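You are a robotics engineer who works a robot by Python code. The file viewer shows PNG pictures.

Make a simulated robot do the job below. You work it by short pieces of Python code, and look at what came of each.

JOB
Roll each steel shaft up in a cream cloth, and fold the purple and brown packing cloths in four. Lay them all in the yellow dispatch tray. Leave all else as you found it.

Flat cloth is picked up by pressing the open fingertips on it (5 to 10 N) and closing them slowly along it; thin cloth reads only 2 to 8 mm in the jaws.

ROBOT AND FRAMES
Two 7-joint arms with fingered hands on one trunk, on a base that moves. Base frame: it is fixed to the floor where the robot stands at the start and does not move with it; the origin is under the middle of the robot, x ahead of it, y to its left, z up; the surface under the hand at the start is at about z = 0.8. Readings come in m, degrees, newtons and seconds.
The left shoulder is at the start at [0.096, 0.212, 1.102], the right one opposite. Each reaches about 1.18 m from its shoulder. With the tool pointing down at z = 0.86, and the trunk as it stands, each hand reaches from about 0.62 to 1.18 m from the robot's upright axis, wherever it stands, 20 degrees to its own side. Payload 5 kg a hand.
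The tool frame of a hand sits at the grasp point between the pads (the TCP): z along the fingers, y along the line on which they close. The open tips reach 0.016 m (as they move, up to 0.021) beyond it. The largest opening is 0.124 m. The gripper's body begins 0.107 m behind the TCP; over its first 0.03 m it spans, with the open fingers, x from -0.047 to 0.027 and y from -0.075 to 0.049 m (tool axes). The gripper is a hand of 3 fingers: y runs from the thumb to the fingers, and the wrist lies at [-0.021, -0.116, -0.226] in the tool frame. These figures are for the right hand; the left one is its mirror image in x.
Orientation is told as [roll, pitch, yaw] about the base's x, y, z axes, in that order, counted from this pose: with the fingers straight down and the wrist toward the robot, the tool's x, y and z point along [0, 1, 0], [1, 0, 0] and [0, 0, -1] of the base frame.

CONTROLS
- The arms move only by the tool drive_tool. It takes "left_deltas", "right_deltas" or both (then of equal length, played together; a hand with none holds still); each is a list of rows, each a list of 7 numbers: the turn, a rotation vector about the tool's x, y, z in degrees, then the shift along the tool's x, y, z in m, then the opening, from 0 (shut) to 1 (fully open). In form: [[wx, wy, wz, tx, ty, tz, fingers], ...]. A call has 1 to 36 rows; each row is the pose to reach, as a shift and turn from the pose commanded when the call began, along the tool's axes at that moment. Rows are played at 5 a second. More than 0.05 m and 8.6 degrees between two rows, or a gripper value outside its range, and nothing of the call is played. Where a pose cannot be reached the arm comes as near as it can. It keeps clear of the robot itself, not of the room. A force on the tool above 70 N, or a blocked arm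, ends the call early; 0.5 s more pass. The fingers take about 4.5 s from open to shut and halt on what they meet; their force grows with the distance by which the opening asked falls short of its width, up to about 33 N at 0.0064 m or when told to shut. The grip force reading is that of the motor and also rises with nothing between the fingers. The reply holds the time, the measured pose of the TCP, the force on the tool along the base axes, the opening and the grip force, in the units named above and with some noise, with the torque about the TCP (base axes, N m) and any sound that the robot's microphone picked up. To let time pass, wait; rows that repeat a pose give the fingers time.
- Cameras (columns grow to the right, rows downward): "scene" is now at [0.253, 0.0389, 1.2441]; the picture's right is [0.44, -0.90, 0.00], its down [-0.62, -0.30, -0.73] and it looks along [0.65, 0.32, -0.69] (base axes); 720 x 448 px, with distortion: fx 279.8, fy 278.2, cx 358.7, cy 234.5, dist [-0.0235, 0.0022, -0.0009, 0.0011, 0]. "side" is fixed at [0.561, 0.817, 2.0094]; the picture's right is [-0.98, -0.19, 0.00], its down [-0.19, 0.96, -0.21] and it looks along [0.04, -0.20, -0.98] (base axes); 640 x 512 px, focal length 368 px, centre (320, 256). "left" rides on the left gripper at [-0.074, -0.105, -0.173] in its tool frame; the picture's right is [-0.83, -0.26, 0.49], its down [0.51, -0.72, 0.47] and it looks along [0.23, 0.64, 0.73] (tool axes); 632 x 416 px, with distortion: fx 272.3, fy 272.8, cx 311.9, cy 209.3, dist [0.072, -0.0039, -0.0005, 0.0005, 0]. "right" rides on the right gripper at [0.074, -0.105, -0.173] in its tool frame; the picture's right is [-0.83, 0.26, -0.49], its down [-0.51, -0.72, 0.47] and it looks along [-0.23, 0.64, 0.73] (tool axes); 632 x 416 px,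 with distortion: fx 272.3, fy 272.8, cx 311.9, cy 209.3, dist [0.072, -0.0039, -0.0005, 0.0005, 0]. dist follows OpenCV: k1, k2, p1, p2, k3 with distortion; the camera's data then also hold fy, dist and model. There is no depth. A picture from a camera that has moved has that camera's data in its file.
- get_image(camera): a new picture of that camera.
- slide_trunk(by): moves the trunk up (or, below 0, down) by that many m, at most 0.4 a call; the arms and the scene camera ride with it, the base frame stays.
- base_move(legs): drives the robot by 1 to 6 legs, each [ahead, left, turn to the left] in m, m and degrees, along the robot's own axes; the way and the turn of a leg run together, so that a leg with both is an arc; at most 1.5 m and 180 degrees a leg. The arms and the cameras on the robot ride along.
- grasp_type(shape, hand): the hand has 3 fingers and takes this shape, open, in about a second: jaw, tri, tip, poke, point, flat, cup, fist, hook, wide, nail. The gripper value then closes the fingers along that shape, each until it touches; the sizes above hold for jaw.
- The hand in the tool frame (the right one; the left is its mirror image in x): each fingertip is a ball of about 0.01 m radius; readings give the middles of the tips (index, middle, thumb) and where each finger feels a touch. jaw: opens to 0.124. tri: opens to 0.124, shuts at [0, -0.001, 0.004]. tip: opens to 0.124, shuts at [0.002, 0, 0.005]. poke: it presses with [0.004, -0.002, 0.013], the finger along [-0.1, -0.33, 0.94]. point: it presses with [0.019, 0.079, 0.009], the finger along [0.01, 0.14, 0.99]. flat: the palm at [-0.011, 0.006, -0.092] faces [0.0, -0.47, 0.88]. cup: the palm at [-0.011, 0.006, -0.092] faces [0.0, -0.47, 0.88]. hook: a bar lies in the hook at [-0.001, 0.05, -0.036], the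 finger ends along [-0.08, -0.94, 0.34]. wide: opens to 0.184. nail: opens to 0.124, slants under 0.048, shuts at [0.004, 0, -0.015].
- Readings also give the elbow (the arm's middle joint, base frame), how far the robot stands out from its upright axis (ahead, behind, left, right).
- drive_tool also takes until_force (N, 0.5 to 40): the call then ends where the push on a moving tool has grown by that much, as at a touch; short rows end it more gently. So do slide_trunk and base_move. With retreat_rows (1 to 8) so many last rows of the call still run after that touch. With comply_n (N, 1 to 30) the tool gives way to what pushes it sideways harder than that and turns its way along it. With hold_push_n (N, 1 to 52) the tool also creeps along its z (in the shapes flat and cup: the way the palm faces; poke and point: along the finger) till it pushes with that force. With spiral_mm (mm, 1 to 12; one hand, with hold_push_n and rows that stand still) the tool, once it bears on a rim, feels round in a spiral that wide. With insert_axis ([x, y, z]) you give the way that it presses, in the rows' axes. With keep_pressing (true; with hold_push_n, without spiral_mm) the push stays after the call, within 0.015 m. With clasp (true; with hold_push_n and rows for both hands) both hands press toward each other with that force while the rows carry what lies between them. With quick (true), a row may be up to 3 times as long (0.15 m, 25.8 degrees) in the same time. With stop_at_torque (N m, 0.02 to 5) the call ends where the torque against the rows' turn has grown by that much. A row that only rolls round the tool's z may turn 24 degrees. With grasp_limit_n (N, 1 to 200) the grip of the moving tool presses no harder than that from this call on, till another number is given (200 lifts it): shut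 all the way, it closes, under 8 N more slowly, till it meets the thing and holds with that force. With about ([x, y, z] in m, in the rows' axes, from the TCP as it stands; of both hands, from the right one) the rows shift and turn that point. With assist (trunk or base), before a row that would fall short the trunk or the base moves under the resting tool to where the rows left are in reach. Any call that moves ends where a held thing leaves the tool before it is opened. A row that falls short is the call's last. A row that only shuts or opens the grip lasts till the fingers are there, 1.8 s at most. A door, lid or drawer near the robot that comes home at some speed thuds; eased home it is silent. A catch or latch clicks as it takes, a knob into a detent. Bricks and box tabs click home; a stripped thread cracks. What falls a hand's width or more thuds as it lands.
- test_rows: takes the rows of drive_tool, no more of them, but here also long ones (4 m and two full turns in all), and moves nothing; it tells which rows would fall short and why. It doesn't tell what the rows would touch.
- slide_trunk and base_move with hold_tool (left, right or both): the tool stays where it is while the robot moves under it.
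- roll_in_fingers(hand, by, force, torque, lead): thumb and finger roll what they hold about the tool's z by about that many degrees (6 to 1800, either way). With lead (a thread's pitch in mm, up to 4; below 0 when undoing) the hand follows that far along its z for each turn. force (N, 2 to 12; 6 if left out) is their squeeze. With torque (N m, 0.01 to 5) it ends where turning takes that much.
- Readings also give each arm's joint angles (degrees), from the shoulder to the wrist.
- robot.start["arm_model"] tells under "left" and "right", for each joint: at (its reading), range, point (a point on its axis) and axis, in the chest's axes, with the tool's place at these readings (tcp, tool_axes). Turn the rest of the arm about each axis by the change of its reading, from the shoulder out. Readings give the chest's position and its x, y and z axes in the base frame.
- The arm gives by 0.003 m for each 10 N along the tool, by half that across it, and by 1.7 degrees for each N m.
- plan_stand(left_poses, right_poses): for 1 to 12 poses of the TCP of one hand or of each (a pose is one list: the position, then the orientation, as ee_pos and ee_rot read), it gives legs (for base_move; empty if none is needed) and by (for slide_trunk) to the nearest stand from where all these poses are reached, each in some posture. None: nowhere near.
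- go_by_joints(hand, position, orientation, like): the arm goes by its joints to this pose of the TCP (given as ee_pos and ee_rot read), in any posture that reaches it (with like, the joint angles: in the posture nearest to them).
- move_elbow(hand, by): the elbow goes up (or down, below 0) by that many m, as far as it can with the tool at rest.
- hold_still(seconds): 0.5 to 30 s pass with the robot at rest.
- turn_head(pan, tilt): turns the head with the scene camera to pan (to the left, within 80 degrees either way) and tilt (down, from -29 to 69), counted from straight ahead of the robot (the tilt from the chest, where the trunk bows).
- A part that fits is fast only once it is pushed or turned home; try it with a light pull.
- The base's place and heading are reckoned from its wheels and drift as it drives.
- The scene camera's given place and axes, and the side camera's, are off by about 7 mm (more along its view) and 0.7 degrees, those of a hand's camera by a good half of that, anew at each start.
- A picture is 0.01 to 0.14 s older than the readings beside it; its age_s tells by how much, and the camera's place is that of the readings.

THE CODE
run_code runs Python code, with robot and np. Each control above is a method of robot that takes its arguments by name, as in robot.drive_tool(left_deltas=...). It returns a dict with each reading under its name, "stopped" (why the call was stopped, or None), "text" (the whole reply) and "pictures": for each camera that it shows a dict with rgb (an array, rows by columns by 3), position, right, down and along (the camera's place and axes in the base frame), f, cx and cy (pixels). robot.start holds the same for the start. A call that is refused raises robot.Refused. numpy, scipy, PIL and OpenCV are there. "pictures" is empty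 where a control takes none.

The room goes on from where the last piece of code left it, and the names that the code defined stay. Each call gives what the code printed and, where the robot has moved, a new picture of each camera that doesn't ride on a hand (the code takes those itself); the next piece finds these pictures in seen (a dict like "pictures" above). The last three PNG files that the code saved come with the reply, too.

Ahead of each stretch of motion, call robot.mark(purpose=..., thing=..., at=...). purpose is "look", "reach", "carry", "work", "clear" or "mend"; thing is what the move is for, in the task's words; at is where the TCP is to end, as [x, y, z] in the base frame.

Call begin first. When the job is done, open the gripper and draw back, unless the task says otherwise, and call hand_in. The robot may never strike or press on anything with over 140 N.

Request:
begin()

```text
The code runs in /workdir/runs/start0.
time_s: 0.0
left_ee_pos: [0.4124, 0.5346, 1.11]
left_ee_rot: [0.4, 0.0, -0.2]
left_ft_force: [0.0, 0.0, 0.0]
left_ft_torque: [0.0, 0.0, 0.0]
left_grip_width: 0.1237
left_grip_force: 0.1
left_shape: jaw
left_fingertips: [[-0.0092, 0.0714, 0.0038], [0.0156, 0.0717, 0.0059], [-0.0002, -0.0719, 0.0013]]
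left_joint angles: [-18.2, 71.1, 99.9, 129.1, 95.9, -97.2, 20.2]
left_elbow: [-0.0051, 0.6761, 1.0351]
right_ee_pos: [0.6712, 0.0362, 1.0944]
right_ee_rot: [0.1, 0.1, -0.5]
right_ft_force: [0.0, 0.0, 0.0]
right_ft_torque: [0.0, 0.0, 0.0]
right_grip_width: 0.1237
right_grip_force: 0.0
right_shape: jaw
right_fingertips: [[0.0088, 0.0711, 0.0042], [-0.0156, 0.0723, 0.0043], [0.0003, -0.0727, 0.0016]]
right_joint angles: [140.9, 29.3, -78.8, 114.7, 73.2, -98.2, 82.9]
right_elbow: [0.5132, -0.4151, 1.2238]
trunk travel left (down, up): [-0.291, 0.273]
robot x, y, heading: [0.0026, -0.0017, -0.1]
stands out: [0.76, 0.3, 0.75, 0.49]
chest position: [0.0796, 0.0001, 1.1133]
chest axes: [[0.8151, -0.0001, -0.5793], [0.0001, 1.0, 0.0], [0.5793, -0.0001, 0.8151]]
head pan, tilt: [26.2, 43.5]
at 0 s; pictures: scene, side
```

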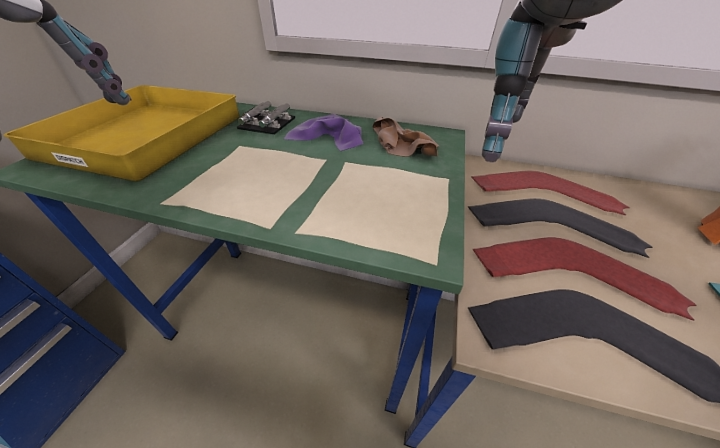

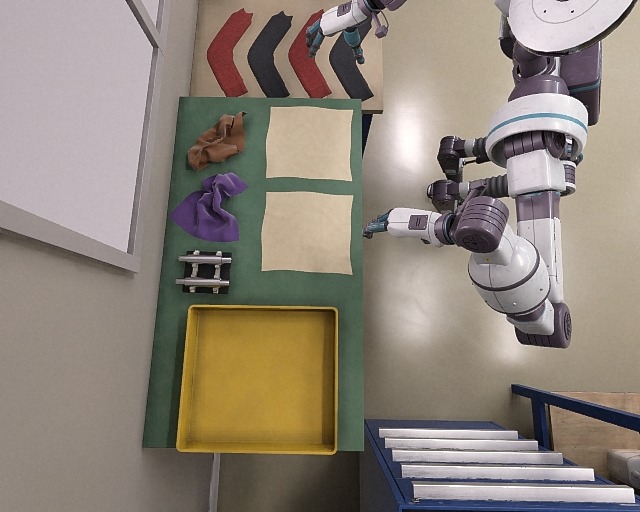

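```python
import numpy as np, cv2, json
from PIL import Image
print(robot.start.keys())
for k,v in robot.start.items():
    if k not in ('pictures','text'): print(k, v)
P=robot.start['pictures']
for c,p in P.items():
    print(c,{k:v for k,v in p.items() if k!='rgb'})
def crop(p,box,s,name):
    im=Image.fromarray(p['rgb']).crop(box)
    im=im.resize((int(im.width*s),int(im.height*s)),Image.LANCZOS); im.save(name)
crop(P['side'],(130,80,400,470),3.2,'a.png')
crop(P['scene'],(180,80,480,300),4,'b.png')
```

```text
dict_keys(['stopped', 'text', 'time_s', 'left_ee_pos', 'left_ee_rot', 'left_ft_force', 'left_ft_torque', 'left_grip_width', 'left_grip_force', 'left_shape', 'left_fingertips', 'left_joint angles', 'left_elbow', 'right_ee_pos', 'right_ee_rot', 'right_ft_force', 'right_ft_torque', 'right_grip_width', 'right_grip_force', 'right_shape', 'right_fingertips', 'right_joint angles', 'right_elbow', 'trunk travel left (down, up)', 'robot x, y, heading', 'stands out', 'chest position', 'chest axes', 'head pan, tilt', 'pictures', 'arm_model'])
stopped None
time_s 0.0
left_ee_pos [0.4124, 0.5346, 1.11]
left_ee_rot [0.4, 0.0, -0.2]
left_ft_force [0.0, 0.0, 0.0]
left_ft_torque [0.0, 0.0, 0.0]
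left_grip_width 0.1237
left_grip_force 0.1
left_shape jaw
left_fingertips [[-0.0092, 0.0714, 0.0038], [0.0156, 0.0717, 0.0059], [-0.0002, -0.0719, 0.0013]]
left_joint angles [-18.2, 71.1, 99.9, 129.1, 95.9, -97.2, 20.2]
left_elbow [-0.0051, 0.6761, 1.0351]
right_ee_pos [0.6712, 0.0362, 1.0944]
right_ee_rot [0.1, 0.1, -0.5]
right_ft_force [0.0, 0.0, 0.0]
right_ft_torque [0.0, 0.0, 0.0]
right_grip_width 0.1237
right_grip_force 0.0
right_shape jaw
right_fingertips [[0.0088, 0.0711, 0.0042], [-0.0156, 0.0723, 0.0043], [0.0003, -0.0727, 0.0016]]
right_joint angles [140.9, 29.3, -78.8, 114.7, 73.2, -98.2, 82.9]
right_elbow [0.5132, -0.4151, 1.2238]
trunk travel left (down, up) [-0.291, 0.273]
robot x, y, heading [0.0026, -0.0017, -0.1]
stands out [0.76, 0.3, 0.75, 0.49]
chest position [0.0796, 0.0001, 1.1133]
chest axes [[0.8151, -0.0001, -0.5793], [0.0001, 1.0, 0.0], [0.5793, -0.0001, 0.8151]]
head pan, tilt [26.2, 43.5]
arm_model {'left': {'at': [-18.16, 71.14, 99.92, 129.13, 95.92, -97.22, 20.22], 'range': [[-66.0, 170.0], [-23.0, 147.0], [-147.0, 147.0], [2.0, 144.0], [-164.0, 164.0], [-115.0, 115.0], [-172.0, 172.0]], 'point': [[0.02, 0.128, 0.0], [0.02, 0.2117, 0.0], [0.0055, 0.3475, -0.0441], [-0.0237, 0.6759, -0.1132], [-0.0007, 0.66, 0.0299], [0.0479, 0.5548, 0.3069], [0.1004, 0.555, 0.2903]], 'axis': [[0.0, -1.0, 0.0], [0.9502, 0.0, -0.3117], [0.1008, -0.9463, 0.3072], [0.9868, 0.0557, -0.1521], [-0.162, 0.3502, -0.9226], [-0.1037, -0.9358, -0.337], [-0.9532, -0.0032, 0.3023]], 'slides': [False, False, False, False, False, False, False], 'tcp': [0.273, 0.5346, 0.19], 'tool_axes': [[-0.0008, 1.0, 0.008], [0.8151, -0.0039, 0.5793], [0.5793, 0.007, -0.8151]]}, 'right': {'at': [140.87, 29.27, -78.76, 114.73, 73.16, -98.2, 82.85], 'range': [[-66.0, 170.0], [-23.0, 147.0],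 [-147.0, 147.0], [2.0, 144.0], [-164.0, 164.0], [-115.0, 115.0], [-172.0, 172.0]], 'point': [[0.02, -0.1279, 0.0], [0.02, -0.2117, 0.0], [0.099, -0.2819, 0.0971], [0.2888, -0.4149, 0.3415], [0.2959, -0.2793, 0.3945], [0.2681, 0.0155, 0.4445], [0.3204, 0.0153, 0.4278]], 'axis': [[0.0, -1.0, 0.0], [0.7757, 0.0, -0.6311], [0.5505, -0.4889, 0.6767], [-0.821, -0.17, 0.545], [-0.0928, 0.9817, 0.1665], [0.3014, -0.1317, 0.9444], [0.9525, -0.0036, -0.3045]], 'slides': [False, False, False, False, False, False, False], 'tcp': [0.4929, 0.0363, 0.3274], 'tool_axes': [[0.0057, 1.0, 0.0059], [0.8164, -0.0081, 0.5775], [0.5775, 0.0015, -0.8164]]}}
scene {'position': array([0.253 , 0.0389, 1.2441]), 'right': array([ 0.441 , -0.8975,  0.    ]), 'down': array([-0.6178, -0.3035, -0.7254]), 'along': array([ 0.6511,  0.3199, -0.6883]), 'f': 279.8, 'cx': 358.7, 'cy': 234.5, 'fy': 278.2, 'dist': array([-0.0235,  0.0022, -0.0009,  0.0011,  0.    ]), 'model': 'radial', 'age_s': 0.033}
right {'position': array([0.5672, 0.1108, 1.2679]), 'right': array([ 0.2552, -0.8326,  0.4916]), 'down': array([-0.7267, -0.5006, -0.4705]), 'along': array([ 0.6378, -0.2372, -0.7327]), 'f': 272.3, 'cx': 311.9, 'cy': 209.3, 'fy': 272.8, 'dist': array([ 0.072 , -0.0039, -0.0005,  0.0005,  0.    ]), 'model': 'radial', 'age_s': 0.024}
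left {'position': array([0.3062, 0.4599, 1.2823]), 'right': array([-0.2654, -0.8258, -0.4976]), 'down': array([-0.7187,  0.5135, -0.4689]), 'along': array([ 0.6427,  0.2331, -0.7298]), 'f': 272.3, 'cx': 311.9, 'cy': 209.3, 'fy': 272.8, 'dist': array([ 0.072 , -0.0039, -0.0005,  0.0005,  0.    ]), 'model': 'radial', 'age_s': 0.023}
side {'position': array([0.561 , 0.817 , 2.0094]), 'right': array([-0.9809, -0.1946,  0.    ]), 'down': array([-0.1903,  0.9594, -0.2083]), 'along': array([ 0.0405, -0.2043, -0.9781]), 'f': 368.3, 'cx': 320.0, 'cy': 256.0, 'age_s': 0.066}
at 0 s; pictures: a.png, b.png
```

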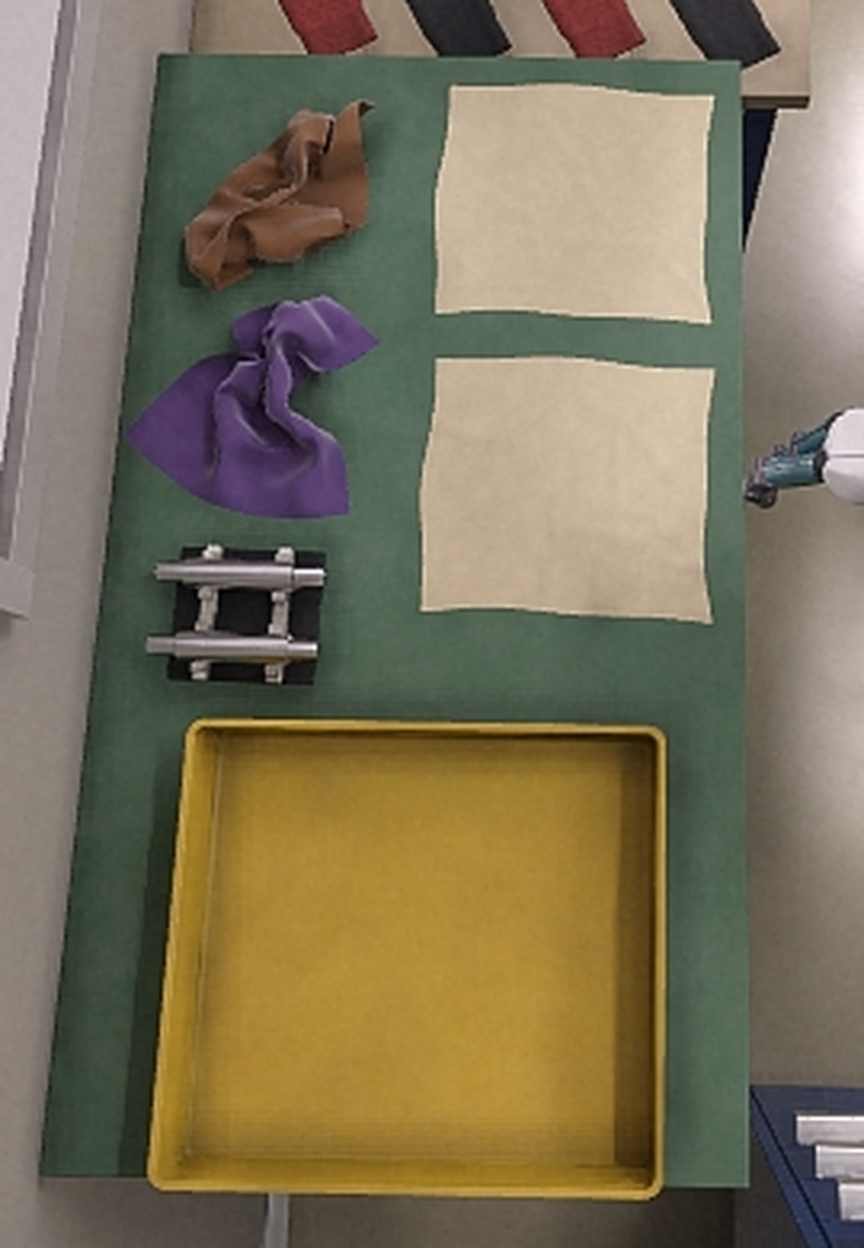

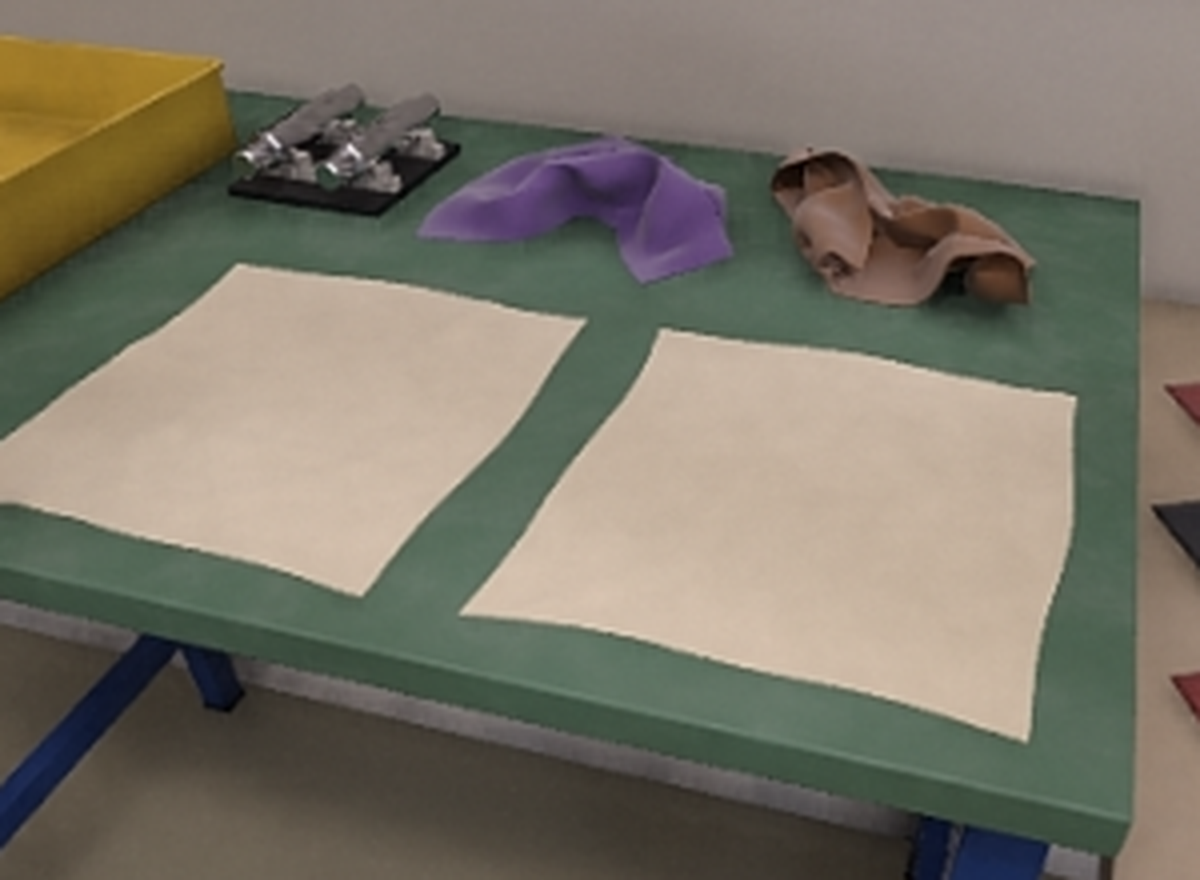

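```python
from scipy.spatial.transform import Rotation as Rot
def ray(p,uv):
    uv=np.array(uv,float)
    f=p['f'];fy=p.get('fy',f)
    if 'dist' in p:
        K=np.array([[f,0,p['cx']],[0,fy,p['cy']],[0,0,1]])
        n=cv2.undistortPoints(uv.reshape(1,1,2),K,np.array(p['dist'],float)).ravel()
    else: n=np.array([(uv[0]-p['cx'])/f,(uv[1]-p['cy'])/fy])
    d=np.array(p['along'])+n[0]*np.array(p['right'])+n[1]*np.array(p['down'])
    return np.array(p['position'],float),d/np.linalg.norm(d)
def onz(p,uv,z):
    o,d=ray(p,uv); return o+d*(z-o[2])/d[2]
def tri(*obs):
    A=np.zeros((3,3));b=np.zeros(3);L=[]
    for p,uv in obs:
        o,d=ray(p,uv);M=np.eye(3)-np.outer(d,d);A+=M;b+=M@o;L.append((o,M))
    x=np.linalg.solve(A,b)
    return x,[float(np.linalg.norm(M@(x-o))) for o,M in L]
def proj(p,X):
    X=np.atleast_2d(np.array(X,float))-np.array(p['position'])
    x=X@np.array(p['right']);y=X@np.array(p['down']);z=X@np.array(p['along'])
    x=x/z;y=y/z
    if 'dist' in p:
        k1,k2,p1,p2,k3=p['dist'];r2=x*x+y*y;g=1+k1*r2+k2*r2*r2+k3*r2**3
        x,y=x*g+2*p1*x*y+p2*(r2+2*x*x),y*g+p1*(r2+2*y*y)+2*p2*x*y
    return np.stack([x*p['f']+p['cx'],y*p.get('fy',p['f'])+p['cy']],-1)
np.set_printoptions(precision=4,suppress=True,linewidth=150)
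A=lambda x,y:(130+(x+.5)/3.2-.5,80+(y+.5)/3.2-.5)
B=lambda x,y:(180+(x+.5)/4-.5,80+(y+.5)/4-.5)
pts={'tab_far_r':((159,55),(1140,201)),'tab_near_r':((741,61),(1130,820)),
'c1_far_r':((451,86),(1076,397)),'c1_near_r':((714,96),(1029,742)),'c1_near_l':((711,324),(459,613)),'c1_far_l':((436,313),(660,328)),
'c2_far_r':((436,358),(587,319)),'c2_near_r':((714,368),(363,597)),'c2_far_l':((421,611),(236,264)),
'pur1':((379,341),(641,283)),'pur2':((349,514),(417,236)),
'sh1near':((325,577),(328,177)),'sh1far':((157,571),(432,104)),'sh2near':((318,651),(245,162)),'sh2far':((147,644),(355,95)),
'tray_far_r':((190,722),(222,62))}
for k,(a,b) in pts.items():
    print(k,*tri((P['side'],A(*a)),(P['scene'],B(*b))))
Image.fromarray(P['left']['rgb']).resize((1264,832),Image.LANCZOS).save('a.png')
Image.fromarray(P['right']['rgb']).resize((1264,832),Image.LANCZOS).save('b.png')
```

```text
tab_far_r [1.1964 0.1217 0.8735] [0.0011531850513692616, 0.0011531850513691669]
tab_near_r [0.575  0.0062 0.8716] [0.0026393930850974958, 0.0026393930850974277]
c1_far_r [0.8759 0.0997 0.8768] [0.0019770122524992643, 0.001977012252499332]
c1_near_r [0.5962 0.0544 0.8733] [0.002351688155835693, 0.0023516881558359017]
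c1_near_l [0.5507 0.3175 0.8814] [0.0044855839758931254, 0.004485583975893031]
c1_far_l [0.8305 0.3606 0.8829] [0.0029952252384450313, 0.0029952252384449567]
c2_far_r [0.819  0.4087 0.8837] [0.003266849121960151, 0.003266849121959976]
c2_near_r [0.5388 0.3645 0.8829] [0.004962767001690028, 0.004962767001689906]
c2_far_l [0.7721 0.6662 0.8894] [0.004799212960231186, 0.004799212960231391]
pur1 [0.8802 0.402  0.8832] [0.003300597939543943, 0.0033005979395439645]
pur2 [0.8665 0.5839 0.8861] [0.0020850936328718553, 0.0020850936328716285]
sh1near [0.8643 0.6553 0.919 ] [0.002905465016605367, 0.0029054650166056234]
sh1far [1.0222 0.68   0.9191] [0.0019131875577145239, 0.0019131875577145306]
sh2near [0.8529 0.7247 0.9225] [0.002506609491653954, 0.002506609491653909]
sh2far [1.0104 0.7499 0.9208] [0.003353570831518243, 0.0033535708315181887]
tray_far_r [0.9367 0.8125 0.9601] [0.004356171362951672, 0.004356171362951943]
at 0 s; pictures: a.png, b.png
```

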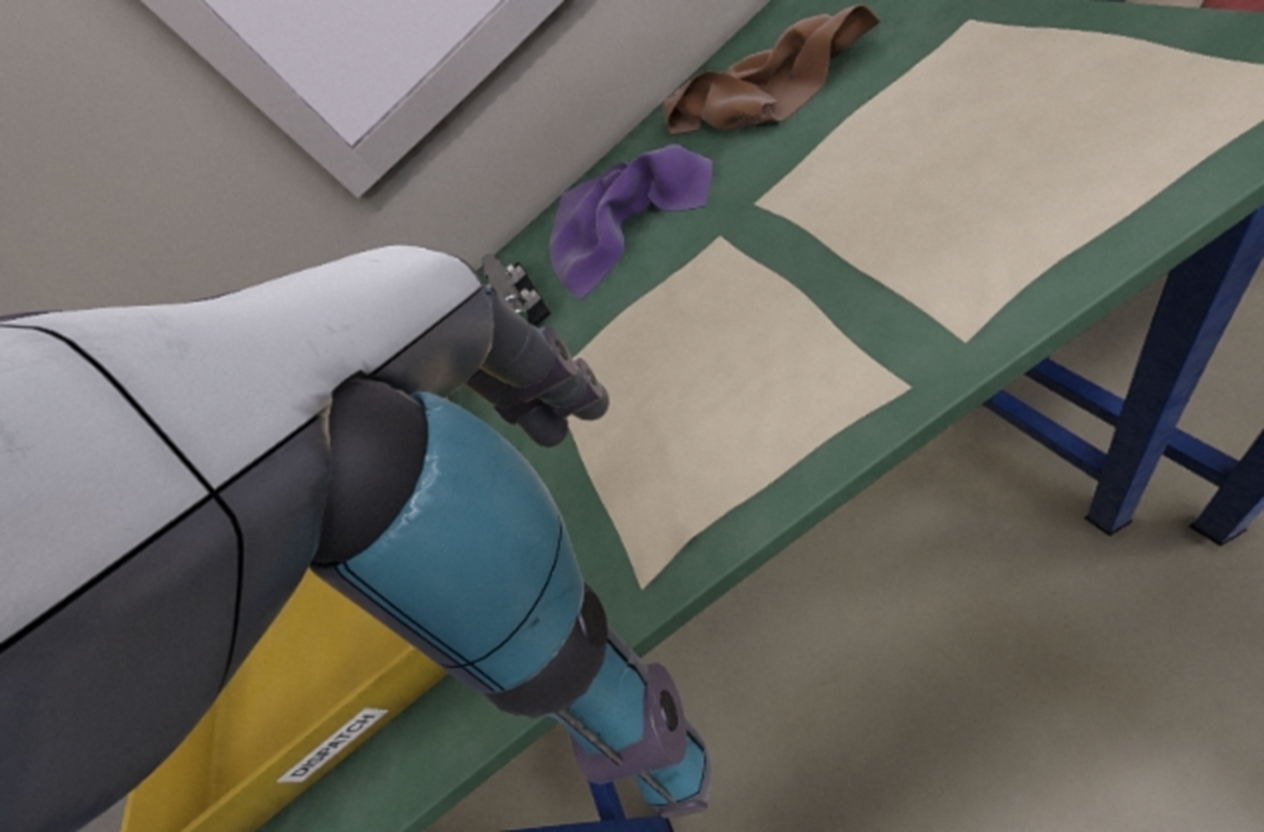

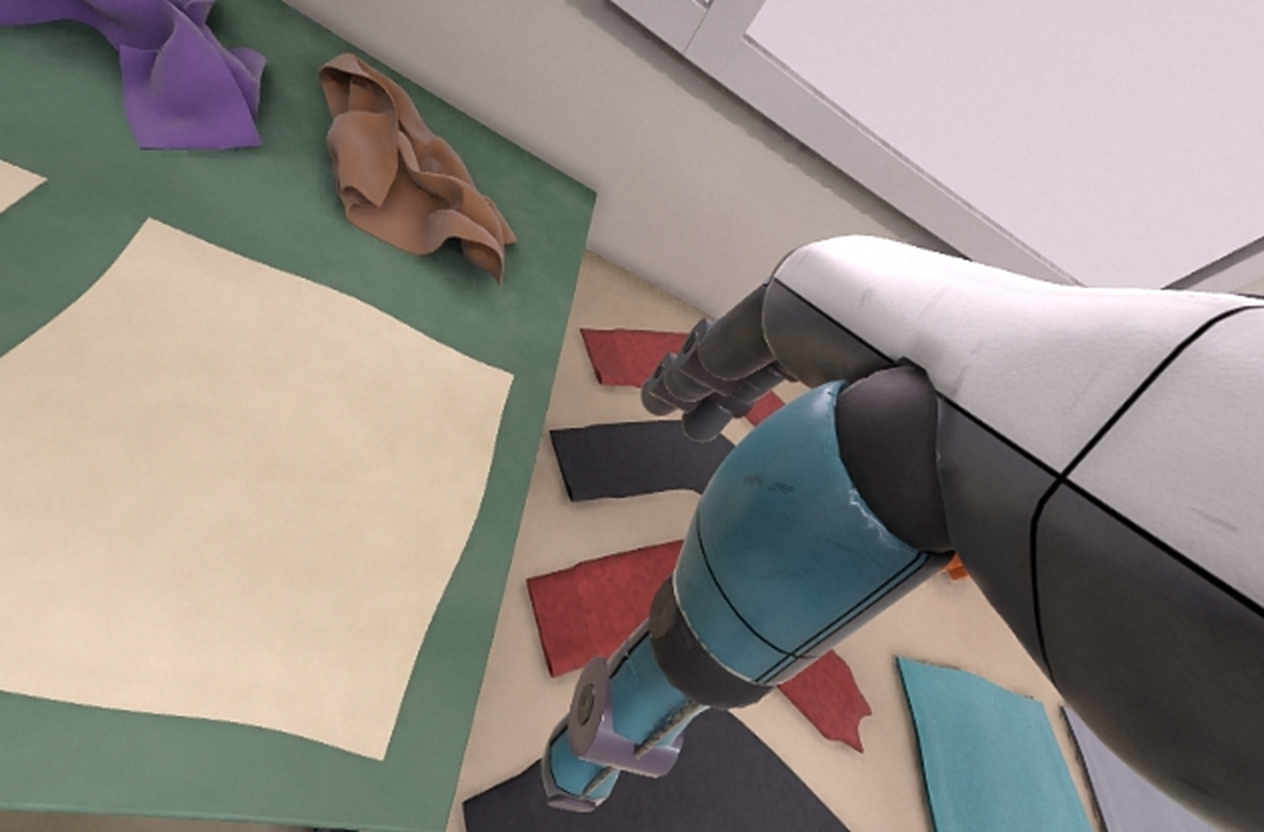

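```python
from scipy.optimize import least_squares
H=lambda x,y:((x+.5)/2-.5,(y+.5)/2-.5)
obs={}
for k,(a,b) in pts.items(): obs[k]={'side':A(*a),'scene':B(*b)}
obs['c2_near_l']={'side':A(712,623),'scene':(160.5,203.5)}
for k,v in {'c1_far_r':(970,20),'c1_far_l':(755,205),'c1_near_l':(967,343),'c2_far_r':(721,236),'c2_near_r':(912,387),'c2_near_l':(643,590),'pur2':(582,298),'pur1':(706,207)}.items(): obs[k]['left']=H(*v)
for k,v in {'c1_far_r':(514,376),'c1_far_l':(149,218),'c1_near_r':(383,760),'c2_far_r':(47,180),'tab_far_r':(597,194),'pur1':(139,149)}.items(): obs[k]['right']=H(*v)
flat=[k for k in obs if k[0]=='c' or k.startswith('tab')]
cams=['side','scene','left','right'];keys=list(obs)
def adj(p,d):
    q=dict(p);R=Rot.from_rotvec(d[3:]).as_matrix()
    q['position']=np.array(p['position'])+d[:3]
    for a in('right','down','along'):q[a]=R@np.array(p[a])
    return q
X0=np.array([tri(*[(P[c],uv) for c,uv in obs[k].items()])[0] for k in keys])
def res(v):
    D=v[:24].reshape(4,6);X=v[25:].reshape(-1,3);z=v[24];r=[]
    Q={c:adj(P[c],D[i]) for i,c in enumerate(cams)}
    for i,c in enumerate(cams):
        s=1 if i<2 else .7
        r+=list(D[i,:3]/(.006*s))+list(D[i,3:]/np.radians(.5*s))
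    for k,x in zip(keys,X):
        for c,uv in obs[k].items(): r+=list((proj(Q[c],x)[0]-uv)/.5)
        if k in flat: r.append((x[2]-z-(.002 if k[0]=='c' else 0))/.001)
    return np.array(r)
s=least_squares(res,np.r_[np.zeros(24),.875,X0.ravel()],loss='soft_l1')
D=s.x[:24].reshape(4,6);print(s.cost,s.x[24]);print(D[:,:3],np.degrees(D[:,3:]))
XS=dict(zip(keys,s.x[25:].reshape(-1,3)))
for k in keys:print(k,XS[k])
Q={c:adj(P[c],D[i]) for i,c in enumerate(cams)}
ZT=s.x[24]
for n,uv in {'tab_near_l':(749,1188),'tab_far_l':(41,1176)}.items(): print(n,onz(Q['side'],A(*uv),ZT))
for n,uv in {'tr_fr':(187,718),'tr_nr':(667,726),'tr_nl':(664,1200),'tr_fl':(146,1192)}.items(): print(n,onz(Q['side'],A(*uv),XS['tray_far_r'][2]))
```

```text
11.487641983434582 0.8811286097224307
[[-0.004   0.0028  0.0019]
 [ 0.0045  0.0018 -0.0008]
 [ 0.0025 -0.0013  0.002 ]
 [-0.0027 -0.0008 -0.0027]] [[-0.222   0.0111 -0.0749]
 [-0.7788 -0.3131 -0.0321]
 [-0.5774 -0.1064 -0.2155]
 [-0.0458  0.0399  0.1855]]
tab_far_r [1.1904 0.1178 0.8807]
tab_near_r [0.5715 0.0054 0.8813]
c1_far_r [0.873  0.0968 0.8829]
c1_near_r [0.5926 0.0526 0.8827]
c1_near_l [0.5489 0.3119 0.8832]
c1_far_l [0.8291 0.3554 0.8832]
c2_far_r [0.8168 0.4029 0.8835]
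c2_near_r [0.538  0.3596 0.8831]
c2_far_l [0.7727 0.6614 0.8834]
pur1 [0.8774 0.3967 0.8833]
pur2 [0.8665 0.5776 0.8844]
sh1near [0.8646 0.6502 0.9143]
sh1far [1.0229 0.6753 0.9145]
sh2near [0.8538 0.7201 0.9164]
sh2far [1.0119 0.7455 0.9149]
tray_far_r [0.9387 0.8088 0.9527]
c2_near_l [0.4942 0.6173 0.8831]
tab_near_l [0.3739 1.1064 0.8811]
tab_far_l [0.988  1.2174 0.8811]
tr_fr [0.9432 0.8052 0.9527]
tr_nr [0.5211 0.7292 0.9527]
tr_nl [0.4526 1.1107 0.9527]
tr_fl [0.8723 1.1872 0.9527]
at 0 s; pictures: none, as the robot has not moved
```

```python
TH=np.radians(10.3);U=np.array([np.cos(TH),np.sin(TH),0]);V=np.array([-np.sin(TH),np.cos(TH),0]);O=np.array([0.5715,0.0054,0])
def T2B(u,v,z): return O+u*U+v*V+np.array([0,0,z])
def B2T(x): x=np.array(x,float);return np.array([(x-O)@U,(x-O)@V,x[2]])
for k in keys:print(k,B2T(XS[k]))
def topview(p,u0,u1,v0,v1,z,res=0.0008,grid=0.05,name=None):
    # picture: up = +u (away from robot), left = +v
    us=np.arange(u1,u0,-res);vs=np.arange(v1,v0,-res)
    uu,vv=np.meshgrid(us,vs,indexing='ij')
    X=O+uu[...,None]*U+vv[...,None]*V+np.array([0,0,z])
    m=proj(p,X.reshape(-1,3)).reshape(len(us),len(vs),2).astype(np.float32)
    bad=((X-np.array(p['position']))@np.array(p['along']))<0.02;m[bad]=-100
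    im=cv2.remap(np.ascontiguousarray(p['rgb']),m[...,0],m[...,1],cv2.INTER_CUBIC)
    if grid:
        ov=im.copy()
        for u in np.arange(np.ceil(u0/grid)*grid,u1,grid):
            y=int(round((u1-u)/res));cv2.line(ov,(0,y),(im.shape[1],y),(255,255,255),1);cv2.putText(im,'%.2f'%u,(2,y-2),0,.42,(255,255,0),1);cv2.putText(ov,'%.2f'%u,(2,y-2),0,.42,(255,255,0),1)
        for v in np.arange(np.ceil(v0/grid)*grid,v1,grid):
            x=int(round((v1-v)/res));cv2.line(ov,(x,0),(x,im.shape[0]),(255,255,255),1);cv2.putText(im,'%.2f'%v,(x+2,12),0,.42,(0,255,255),1);cv2.putText(ov,'%.2f'%v,(x+2,12),0,.42,(0,255,255),1)
        im=cv2.addWeighted(im,.75,ov,.25,0)
    if name: Image.fromarray(im).save(name)
    return im
topview(Q['side'],-.05,.68,-.05,1.18,ZT,.001,name='a.png')
crop(P['side'],(340,0,640,512),2.5,'b.png')
print('blue corner floor',B2T(onz(Q['scene'],(125,352),0)))
for z in (0,.3,.6,.9,1.1): print(z,B2T(onz(Q['side'],(512,386),z)),B2T(onz(Q['side'],(365,420),z)),B2T(onz(Q['side'],(380,432),z)),B2T(onz(Q['side'],(640,405),z)))
print(B2T([0,0,0]))
```

```text
tab_far_r [ 0.629  -0.0001  0.8807]
tab_near_r [0.     0.     0.8813]
c1_far_r [0.313  0.036  0.8829]
c1_near_r [0.0292 0.0427 0.8827]
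c1_near_l [0.0326 0.3056 0.8832]
c1_far_l [0.316  0.2983 0.8832]
c2_far_r [0.3124 0.3473 0.8835]
c2_near_r [0.0304 0.3545 0.8831]
c2_far_l [0.3153 0.6094 0.8834]
pur1 [0.3709 0.3303 0.8833]
pur2 [0.3926 0.5102 0.8844]
sh1near [0.4037 0.582  0.9143]
sh1far [0.5639 0.5784 0.9145]
sh2near [0.4055 0.6527 0.9164]
sh2far [0.5657 0.6494 0.9149]
tray_far_r [0.505  0.7248 0.9527]
c2_near_l [0.0334 0.6158 0.8831]
blue corner floor [-0.0812  1.2238  0.    ]
0 [-0.8713  1.0434  0.    ] [-0.1061  1.2193  0.    ] [-0.1814  1.275   0.    ] [-1.5207  1.1268  0.    ]
0.3 [-0.7217  1.0077  0.3   ] [-0.0707  1.1574  0.3   ] [-0.1347  1.2047  0.3   ] [-1.2742  1.0786  0.3   ]
0.6 [-0.5722  0.9719  0.6   ] [-0.0352  1.0954  0.6   ] [-0.0881  1.1344  0.6   ] [-1.0278  1.0304  0.6   ]
0.9 [-0.4226  0.9362  0.9   ] [0.0002 1.0334 0.9   ] [-0.0414  1.0641  0.9   ] [-0.7814  0.9823  0.9   ]
1.1 [-0.3229  0.9124  1.1   ] [0.0238 0.9921 1.1   ] [-0.0103  1.0173  1.1   ] [-0.6171  0.9501  1.1   ]
[-0.5633  0.0969  0.    ]
at 0 s; pictures: a.png, b.png
```

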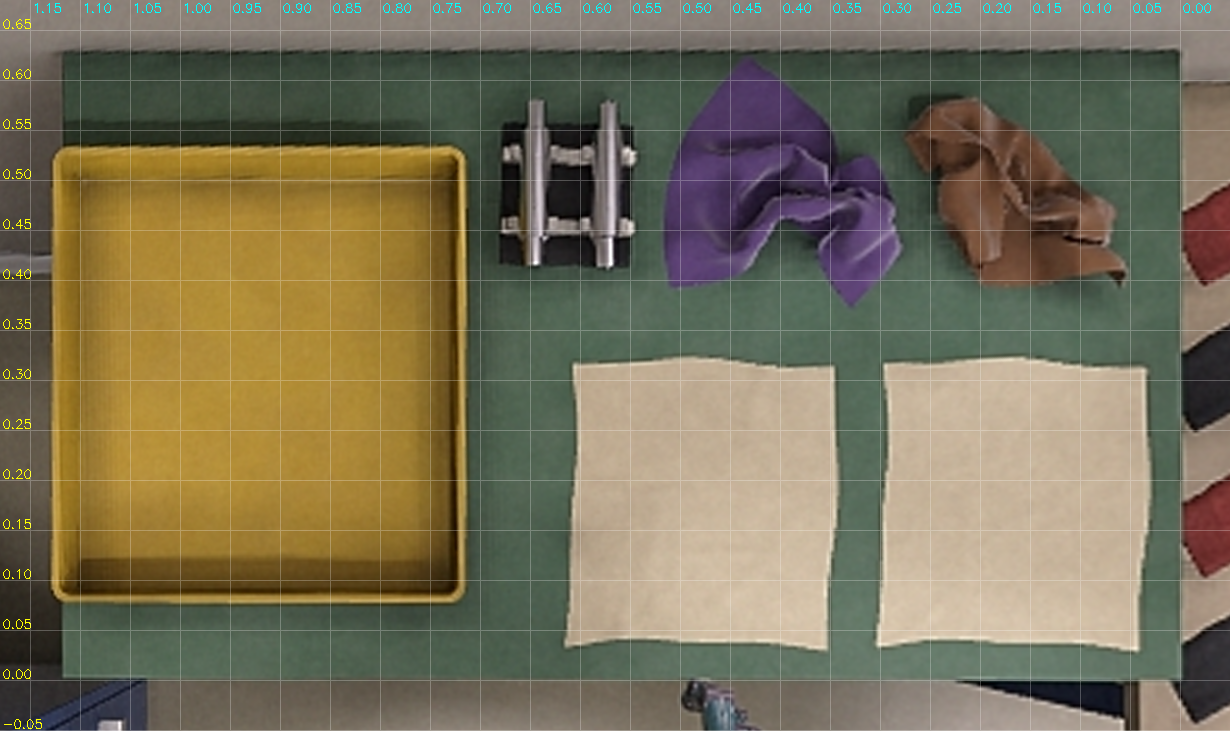

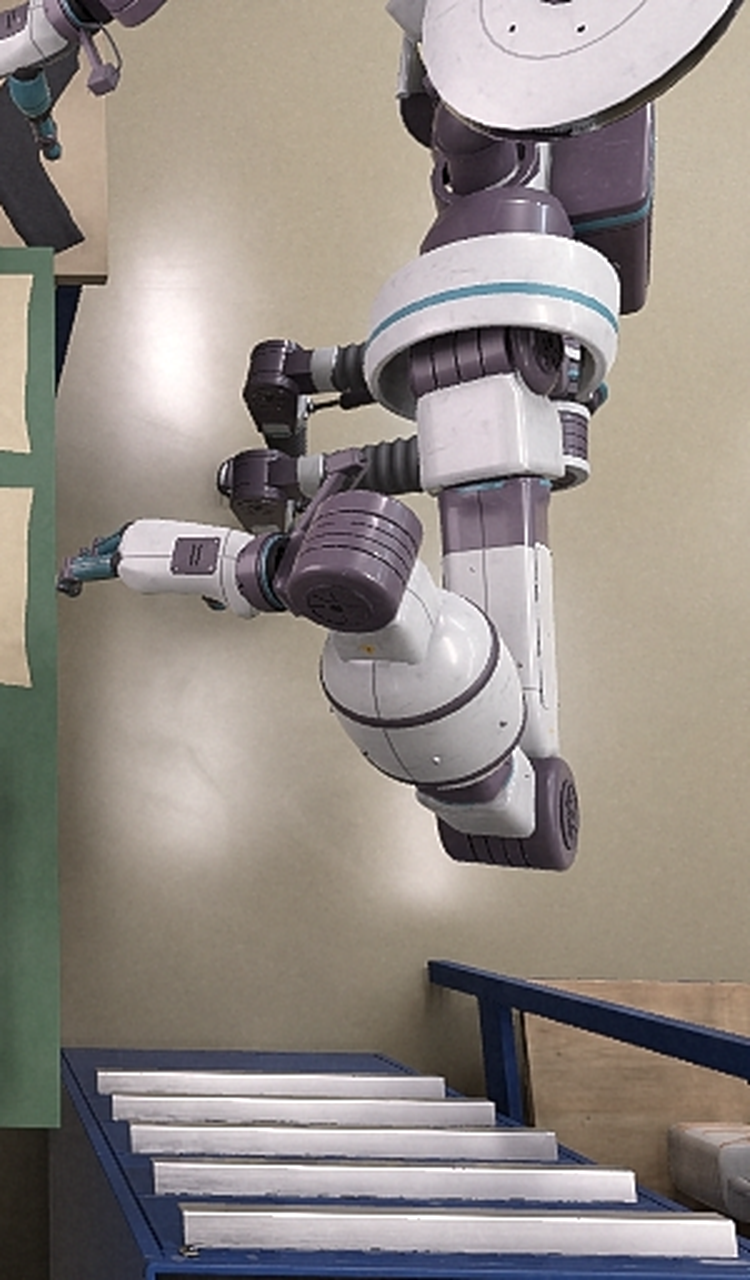

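```python
R0=np.array([[0,1,0],[1,0,0],[0,0,-1]],float).T
def rpy2R(r): return Rot.from_euler('xyz',r,degrees=True).as_matrix()@R0
def R2rpy(R): return Rot.from_matrix(R@R0.T).as_euler('xyz',degrees=True)
def Rz(a): return Rot.from_euler('z',a,degrees=True).as_matrix()
def ori(yaw,pitch=0,roll=0):
    # yaw counted from the bench's depth axis; pitch<0 lifts the fingers forward
    return rpy2R([roll,pitch,yaw+np.degrees(TH)])
AM=robot.start['arm_model']
def fk(h,q):
    m=AM[h];R=np.eye(3);t=np.zeros(3);pp=[]
    for i in range(7):
        a=np.array(m['axis'][i]);a=a/np.linalg.norm(a);p=np.array(m['point'][i]);pp.append(R@p+t)
        Ri=Rot.from_rotvec(a*np.radians(q[i]-m['at'][i])).as_matrix()
        t=R@(p-Ri@p)+t;R=R@Ri
    return R@np.array(m['tcp'])+t,R@np.array(m['tool_axes']).T,np.array(pp)
CH=np.array(robot.start['chest position']);CA=np.array(robot.start['chest axes']).T
def ik(h,pos,R,stand,q0=None):
    Rb=Rz(np.degrees(TH)+stand[2]);c=T2B(stand[0],stand[1],0)+Rb@CH;Rc=Rb@CA
    p=Rc.T@(pos-c);Rt=Rc.T@R;rg=np.array(AM[h]['range'])
    if q0 is None:q0=np.array(AM['right']['at']) if h=='right' else np.array([140,29,79,114,-73,-98,-82.]) 
    def r(q):
        x,Rx,_=fk(h,q);return np.r_[(x-p)*1000,np.degrees(Rot.from_matrix(Rx@Rt.T).as_rotvec())*3,.3*((q-rg.mean(1))/(rg[:,1]-rg[:,0])*2)**3]
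    s=least_squares(r,np.clip(q0,rg[:,0]+1,rg[:,1]-1),bounds=(rg[:,0],rg[:,1]))
    return s.x,np.abs(s.fun[:6]).max(),B2T(c+Rc@fk(h,s.x)[2][3])
cases=[('left','shaft1',(.484,.58,.915),ori(-90)),('left','shaft2',(.484,.651,.915),ori(-90)),('left','shaft2 tilt',(.484,.651,.915),ori(-90,0,-10)),
('left','put c2',(.173,.42,.9),ori(-90)),('left','put c1',(.173,.11,.9),ori(-90)),('left','pinch c1 far',(.25,.06,.895),ori(-90)),('left','pinch c1 near',(.10,.06,.895),ori(-90)),
('right','pinch c1 near',(.10,.06,.895),ori(90)),('right','pinch c2 near',(.10,.37,.895),ori(90)),('right','pinch c2 far',(.25,.37,.895),ori(90)),
('right','flat c1',(.173,.0,.87),ori(90,-28)),('right','flat c2',(.173,.6,.87),ori(90,-28)),
('left','tray',(.3,1.02,.91),ori(-90)),('left','tray',(.3,1.02,.91),ori(0)),('left','tray',(.42,.83,.91),ori(0)),
('left','fold near',(.08,.45,.9),ori(-30)),('right','fold near',(.08,.2,.9),ori(30)),('left','purple far',(.6,.43,.9),ori(0)),('right','brown far',(.56,.25,.9),ori(0))]
for stand in [(-.48,.36,0),(-.53,.36,0)]:
    print(stand)
    for h,n,x,R in cases:
        q0=np.array(AM[h]['at'])
        q,e,el=ik(h,T2B(*x),R,stand,q0);print(h,n,np.round(q),round(e,1),el)
```

```text
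(-0.48, 0.36, 0)
left shaft1 [-52. 147.  90.  50. 126. -76. -75.] 15.3 [0.0364 0.8022 1.1197]
left shaft2 [-52. 147.  90.  42. 127. -82. -82.] 11.3 [0.0363 0.8022 1.1205]
left shaft2 tilt [-52. 147.  90.  41. 128. -85. -78.] 27.0 [0.0364 0.8022 1.1189]
left put c2 [-37. 133.  70. 111. 122. -49. -39.] 0.0 [-0.0475  0.8998  1.1983]
left put c1 [-58. 147.  90. 114.  88. -30.  -7.] 69.9 [0.0359 0.8022 1.0741]
left pinch c1 far [-61. 147.  90. 109.  85. -21. -10.] 113.3 [0.0342 0.8022 1.055 ]
left pinch c1 near [-61. 147.  90. 121.  75. -26.   6.] 95.8 [0.0337 0.8022 1.0513]
right pinch c1 near [ 96.  74. -54. 117. 115. -76. -51.] 0.0 [-0.2371 -0.3047  1.0444]
right pinch c2 near [109.  43. -69. 121.  94. -69. -15.] 0.0 [-0.0204 -0.1508  1.0103]
right pinch c2 far [111.  34. -68.  97.  99. -73. -31.] 0.0 [ 0.02   -0.0943  1.0128]
right flat c1 [ 66.  61. -18.  93. 128. -86. -71.] 0.0 [-0.2323 -0.2641  0.9094]
right flat c2 [ 93.  20. -60. 102.  87. -51. -26.] 0.0 [0.0141 0.0139 0.8705]
left tray [ -46.  126.   72.   32.  137. -102. -109.] 0.0 [-0.0743  0.9363  1.1386]
left tray [-11. 106.  39.  83. 100. -46.   4.] 0.0 [-0.2559  1.0267  1.1846]
left tray [-27. 123.  52.  82.  91. -44.  26.] 0.0 [-0.1191  0.9555  1.2146]
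left fold near [-23. 126.  59. 141.  63. -53.  67.] 0.0 [-0.1129  0.9393  1.2487]
right fold near [108.  67. -67. 141.  66. -72.  44.] 0.0 [-0.1751 -0.2804  1.0505]
left purple far [-56. 147.  90.  75.  56. -44.  55.] 44.8 [0.0366 0.8022 1.0901]
right brown far [117.  21. -69.  60.  52. -71.  37.] 0.0 [0.0703 0.0045 1.0468]
(-0.53, 0.36, 0)
left shaft1 [-53. 147.  90.  50. 126. -68. -77.] 34.8 [-0.0135  0.8022  1.1168]
left shaft2 [-52. 147.  90.  42. 126. -75. -84.] 31.7 [-0.0136  0.8022  1.1188]
left shaft2 tilt [-52. 147.  90.  41. 127. -77. -79.] 47.2 [-0.0135  0.8022  1.118 ]
left put c2 [-39. 136.  73. 103. 124. -52. -44.] 0.0 [-0.077   0.8805  1.1876]
left put c1 [-59. 147.  90. 109.  91. -28. -13.] 76.3 [-0.0142  0.8022  1.0727]
left pinch c1 far [-61. 147.  90. 105.  88. -20. -15.] 122.5 [-0.0159  0.8022  1.0548]
left pinch c1 near [-61. 147.  90. 117.  79. -25.   0.] 99.8 [-0.016   0.8022  1.0537]
right pinch c1 near [101.  69. -58. 109. 114. -78. -53.] 0.0 [-0.2465 -0.2886  1.0384]
right pinch c2 near [110.  40. -68. 113.  96. -70. -21.] 0.0 [-0.0583 -0.1353  1.01  ]
right pinch c2 far [112.  31. -68.  88. 100. -75. -37.] 0.0 [-0.0144 -0.0679  1.0165]
right flat c1 [ 76.  58. -26.  85. 127. -88. -73.] 0.0 [-0.236  -0.2477  0.9173]
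right flat c2 [ 94.  17. -58.  94.  91. -53. -33.] 0.0 [-0.0265  0.0339  0.876 ]
left tray [ -49.  139.   63.    9.  145. -106. -117.] 7.4 [-0.0505  0.8593  1.1214]
left tray [-21. 112.  46.  74. 105. -44.   0.] 0.0 [-0.254   1.0072  1.192 ]
left tray [-33. 129.  57.  71.  95. -45.  20.] 0.0 [-0.1274  0.9271  1.2013]
left fold near [-25. 128.  60. 134.  66. -51.  62.] 0.0 [-0.1485  0.9301  1.2441]
right fold near [108.  64. -67. 134.  67. -71.  40.] 0.0 [-0.2017 -0.2675  1.0454]
left purple far [-57. 147.  90.  71.  54. -37.  56.] 59.4 [-0.0137  0.8022  1.0819]
right brown far [118.  14. -65.  43.  51. -67.  28.] 0.0 [0.0369 0.0681 1.0581]
at 0 s; pictures: none, as the robot has not moved
```

```python
CH0=CH.copy()
for stand,dz in [((-.48,.36,0),0.0),((-.48,.36,0),0.14)]:
    CH=CH0+[0,0,dz]
    print(stand,dz)
    for h,n,x,R in cases:
        q,e,el=ik(h,T2B(*x),R,stand,np.array([100,45,-60,100,100,-70,-20.]));print(h,n,np.round(q),round(e,1),el)
CH=CH0
pl=lambda x,R:list(map(float,T2B(*x)))+list(map(float,R2rpy(R)))
r=robot.plan_stand(left_poses=[pl(x,R) for h,n,x,R in cases if h=='left'][:12],right_poses=[pl(x,R) for h,n,x,R in cases if h=='right'])
print(r)
```

```text
(-0.48, 0.36, 0) 0.0
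left shaft1 [121.  23. -65.  35. 105. -92. -77.] 0.0 [0.0678 0.7315 1.0802]
left shaft2 [122.  24. -64.  27. 104. -96. -85.] 0.0 [0.0659 0.738  1.0917]
left shaft2 tilt [ 126.   16.  -73.    9.  110. -101.  -89.] 11.0 [0.0848 0.6716 1.1205]
left put c2 [109.  46. -66. 111. 101. -72. -29.] 0.0 [-0.0403  0.8951  1.0154]
left put c1 [115.  13. -74.  95.  87. -68. -11.] 0.0 [0.0841 0.6429 1.0246]
left pinch c1 far [116.   4. -74.  77.  90. -67. -21.] 0.0 [0.0911 0.5714 1.0351]
left pinch c1 near [116.   9. -77. 101.  82. -66.   0.] 0.0 [0.0887 0.608  1.0285]
right pinch c1 near [ 96.  74. -54. 117. 115. -76. -51.] 0.0 [-0.2371 -0.3047  1.0444]
right pinch c2 near [109.  43. -69. 121.  94. -69. -15.] 0.0 [-0.0204 -0.1508  1.0103]
right pinch c2 far [111.  34. -68.  97.  99. -73. -31.] 0.0 [ 0.02   -0.0943  1.0128]
right flat c1 [ 66.  61. -18.  93. 128. -86. -71.] 0.0 [-0.2323 -0.2641  0.9094]
right flat c2 [ 93.  20. -60. 102.  87. -51. -26.] 0.0 [0.0141 0.0139 0.8705]
left tray [ 123.   54.  -76.   32.  115. -108. -105.] 0.0 [-0.0731  0.9372  1.0997]
left tray [ 96.  76. -49.  83.  80. -64.   4.] 0.0 [-0.2513  1.0304  1.0546]
left tray [109.  58. -61.  82.  66. -69.  21.] 0.0 [-0.1136  0.9632  1.0394]
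left fold near [114.  57. -74. 141.  62. -76.  54.] 0.0 [-0.0987  0.9548  1.0562]
right fold near [108.  67. -67. 141.  66. -72.  44.] 0.0 [-0.1751 -0.2804  1.0505]
left purple far [119.  12. -67.  45.  51. -68.  32.] 0.0 [0.0889 0.6401 1.0591]
right brown far [117.  21. -69.  60.  52. -71.  37.] 0.0 [0.0703 0.0045 1.0468]
(-0.48, 0.36, 0) 0.14
left shaft1 [111.  22. -61.  32. 100. -87. -84.] 0.0 [0.0629 0.7186 1.1476]
left shaft2 [113.  22. -58.  23.  97. -91. -92.] 0.0 [0.0652 0.7202 1.1624]
left shaft2 tilt [118.  16. -72.   9. 109. -94. -94.] 13.2 [0.0825 0.6707 1.1892]
left put c2 [ 97.  46. -68. 109.  92. -66. -35.] 0.0 [-0.0648  0.8926  1.0825]
left put c1 [104.  13. -77.  93.  78. -62. -15.] 0.0 [0.0594 0.6446 1.0738]
left pinch c1 far [106.   4. -77.  75.  83. -62. -26.] 0.0 [0.0711 0.5699 1.0902]
left pinch c1 near [103.   9. -81.  99.  72. -62.  -4.] 0.0 [0.0614 0.6116 1.0682]
right pinch c1 near [ 79.  72. -51. 115. 107. -68. -58.] 0.0 [-0.2489 -0.2986  1.132 ]
right pinch c2 near [ 96.  43. -72. 119.  83. -63. -21.] 0.0 [-0.0508 -0.1507  1.0696]
right pinch c2 far [100.  34. -69.  95.  91. -67. -37.] 0.0 [-0.003  -0.0905  1.0748]
right flat c1 [ 58.  56. -19.  87. 123. -84. -82.] 0.0 [-0.247  -0.2417  0.9984]
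right flat c2 [ 82.  19. -61.  96.  86. -47. -39.] 0.0 [-0.0369  0.0225  0.9355]
left tray [ 110.   51.  -68.   29.  110. -101. -112.] 0.0 [-0.0664  0.9241  1.1697]
left tray [ 78.  74. -42.  81.  76. -53.   3.] 0.0 [-0.2585  1.0245  1.1443]
left tray [ 96.  57. -58.  80.  61. -59.  21.] 0.0 [-0.1259  0.9562  1.1162]
left fold near [ 94.  57. -75. 138.  42. -71.  52.] 0.0 [-0.1288  0.9523  1.0995]
right fold near [ 87.  66. -67. 139.  47. -65.  44.] 0.0 [-0.2003 -0.2761  1.1147]
left purple far [110.  11. -67.  42.  46. -60.  33.] 0.0 [0.0783 0.6291 1.1273]
right brown far [107.  20. -66.  58.  45. -64.  37.] 0.0 [0.0566 0.0148 1.1073]
{'stopped': None, 'text': 'legs: [[0.3, 0.6, 0.0]]\nby: 0.2', 'legs': [[0.3, 0.6, 0.0]], 'by': 0.2, 'pictures': {}}
at 0 s; pictures: scene, side
```

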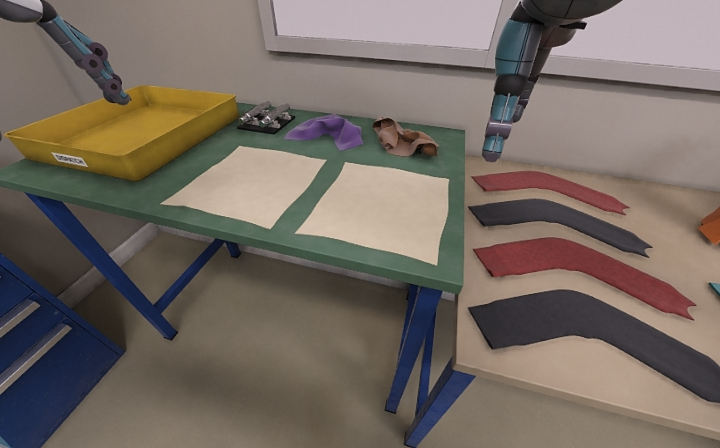

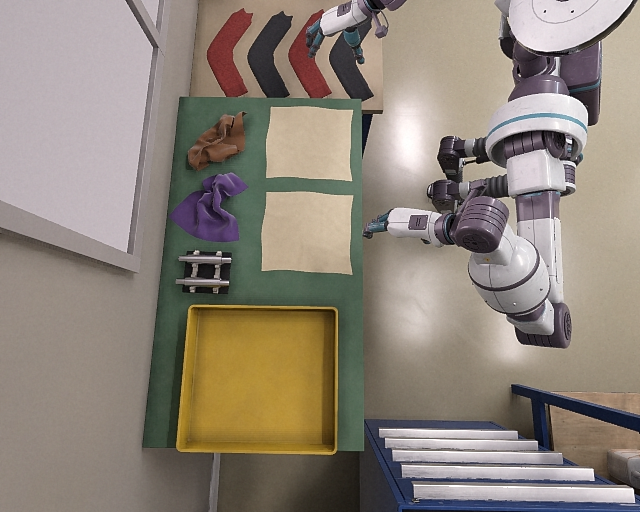

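```python
S=dict(robot.start)
def show(r,keys=None):
    global S
    S.update({k:v for k,v in r.items() if k not in('pictures',)})
    print('t',r.get('time_s'),'stopped:',r.get('stopped'))
    for h in('left','right'):
        if h+'_ee_pos' in r:
            print(h,'T',B2T(r[h+'_ee_pos']),'rot',np.array(r[h+'_ee_rot'])-[0,0,np.degrees(TH)],'F',r.get(h+'_ft_force'),'w',r.get(h+'_grip_width'),'gf',r.get(h+'_grip_force'),'q',r.get(h+'_joint angles'),'el',B2T(r[h+'_elbow']) if h+'_elbow' in r else None)
    known=('stopped','text','time_s','pictures','trunk travel left (down, up)','robot x, y, heading','stands out','chest position','chest axes','head pan, tilt')
    for k,v in r.items():
        if k in known or any(k==h+'_'+s for h in('left','right') for s in('ee_pos','ee_rot','ft_force','ft_torque','grip_width','grip_force','shape','fingertips','joint angles','elbow')):continue
        print('  ',k,v)
robot.mark(purpose='reach',thing='steel shaft',at=list(map(float,T2B(.484,.58,.915))))
r=robot.slide_trunk(by=0.15);print(r['text']);show(r)
```

```text
time_s: 2.4
left_ee_pos: [0.4134, 0.5353, 1.2587]
left_ee_rot: [0.3, -0.1, -0.4]
left_ft_force: [0.0, -0.3, -0.1]
left_ft_torque: [0.03, -0.01, 0.01]
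left_grip_width: 0.1237
left_grip_force: 0.0
left_shape: jaw
left_fingertips: [[-0.0092, 0.0714, 0.0038], [0.0156, 0.0717, 0.0059], [-0.0002, -0.0719, 0.0013]]
left_joint angles: [11.8, 72.4, 67.4, 127.1, 89.7, -107.7, 21.2]
left_elbow: [0.0551, 0.678, 1.1338]
right_ee_pos: [0.6723, 0.0362, 1.2431]
right_ee_rot: [0.0, 0.1, -0.4]
right_ft_force: [0.0, -0.1, -0.2]
right_ft_torque: [0.01, -0.01, 0.01]
right_grip_width: 0.1237
right_grip_force: 0.0
right_shape: jaw
right_fingertips: [[0.0088, 0.0711, 0.0042], [-0.0156, 0.0723, 0.0043], [0.0003, -0.0727, 0.0016]]
right_joint angles: [112.8, 21.6, -56.6, 111.1, 57.4, -115.1, 71.1]
right_elbow: [0.526, -0.3598, 1.2369]
trunk travel left (down, up): [-0.441, 0.123]
robot x, y, heading: [0.0027, -0.0017, -0.1]
stands out: [0.77, 0.26, 0.76, 0.44]
chest position: [0.0533, 0.0002, 1.2556]
chest axes: [[0.8942, -0.0002, -0.4477], [0.0002, 1.0, -0.0002], [0.4477, 0.0001, 0.8942]]
head pan, tilt: [26.2, 43.5]
t 2.4 stopped: None
left T [-0.0608  0.5496  1.2587] rot [  0.3  -0.1 -10.7] F [0.0, -0.3, -0.1] w 0.1237 gf 0.0 q [11.8, 72.4, 67.4, 127.1, 89.7, -107.7, 21.2] el [-0.3878  0.7541  1.1338]
right T [0.1047 0.0123 1.2431] rot [  0.    0.1 -10.7] F [0.0, -0.1, -0.2] w 0.1237 gf 0.0 q [112.8, 21.6, -56.6, 111.1, 57.4, -115.1, 71.1] el [-0.1101 -0.3512  1.2369]
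at 2 s; pictures: scene, side
```

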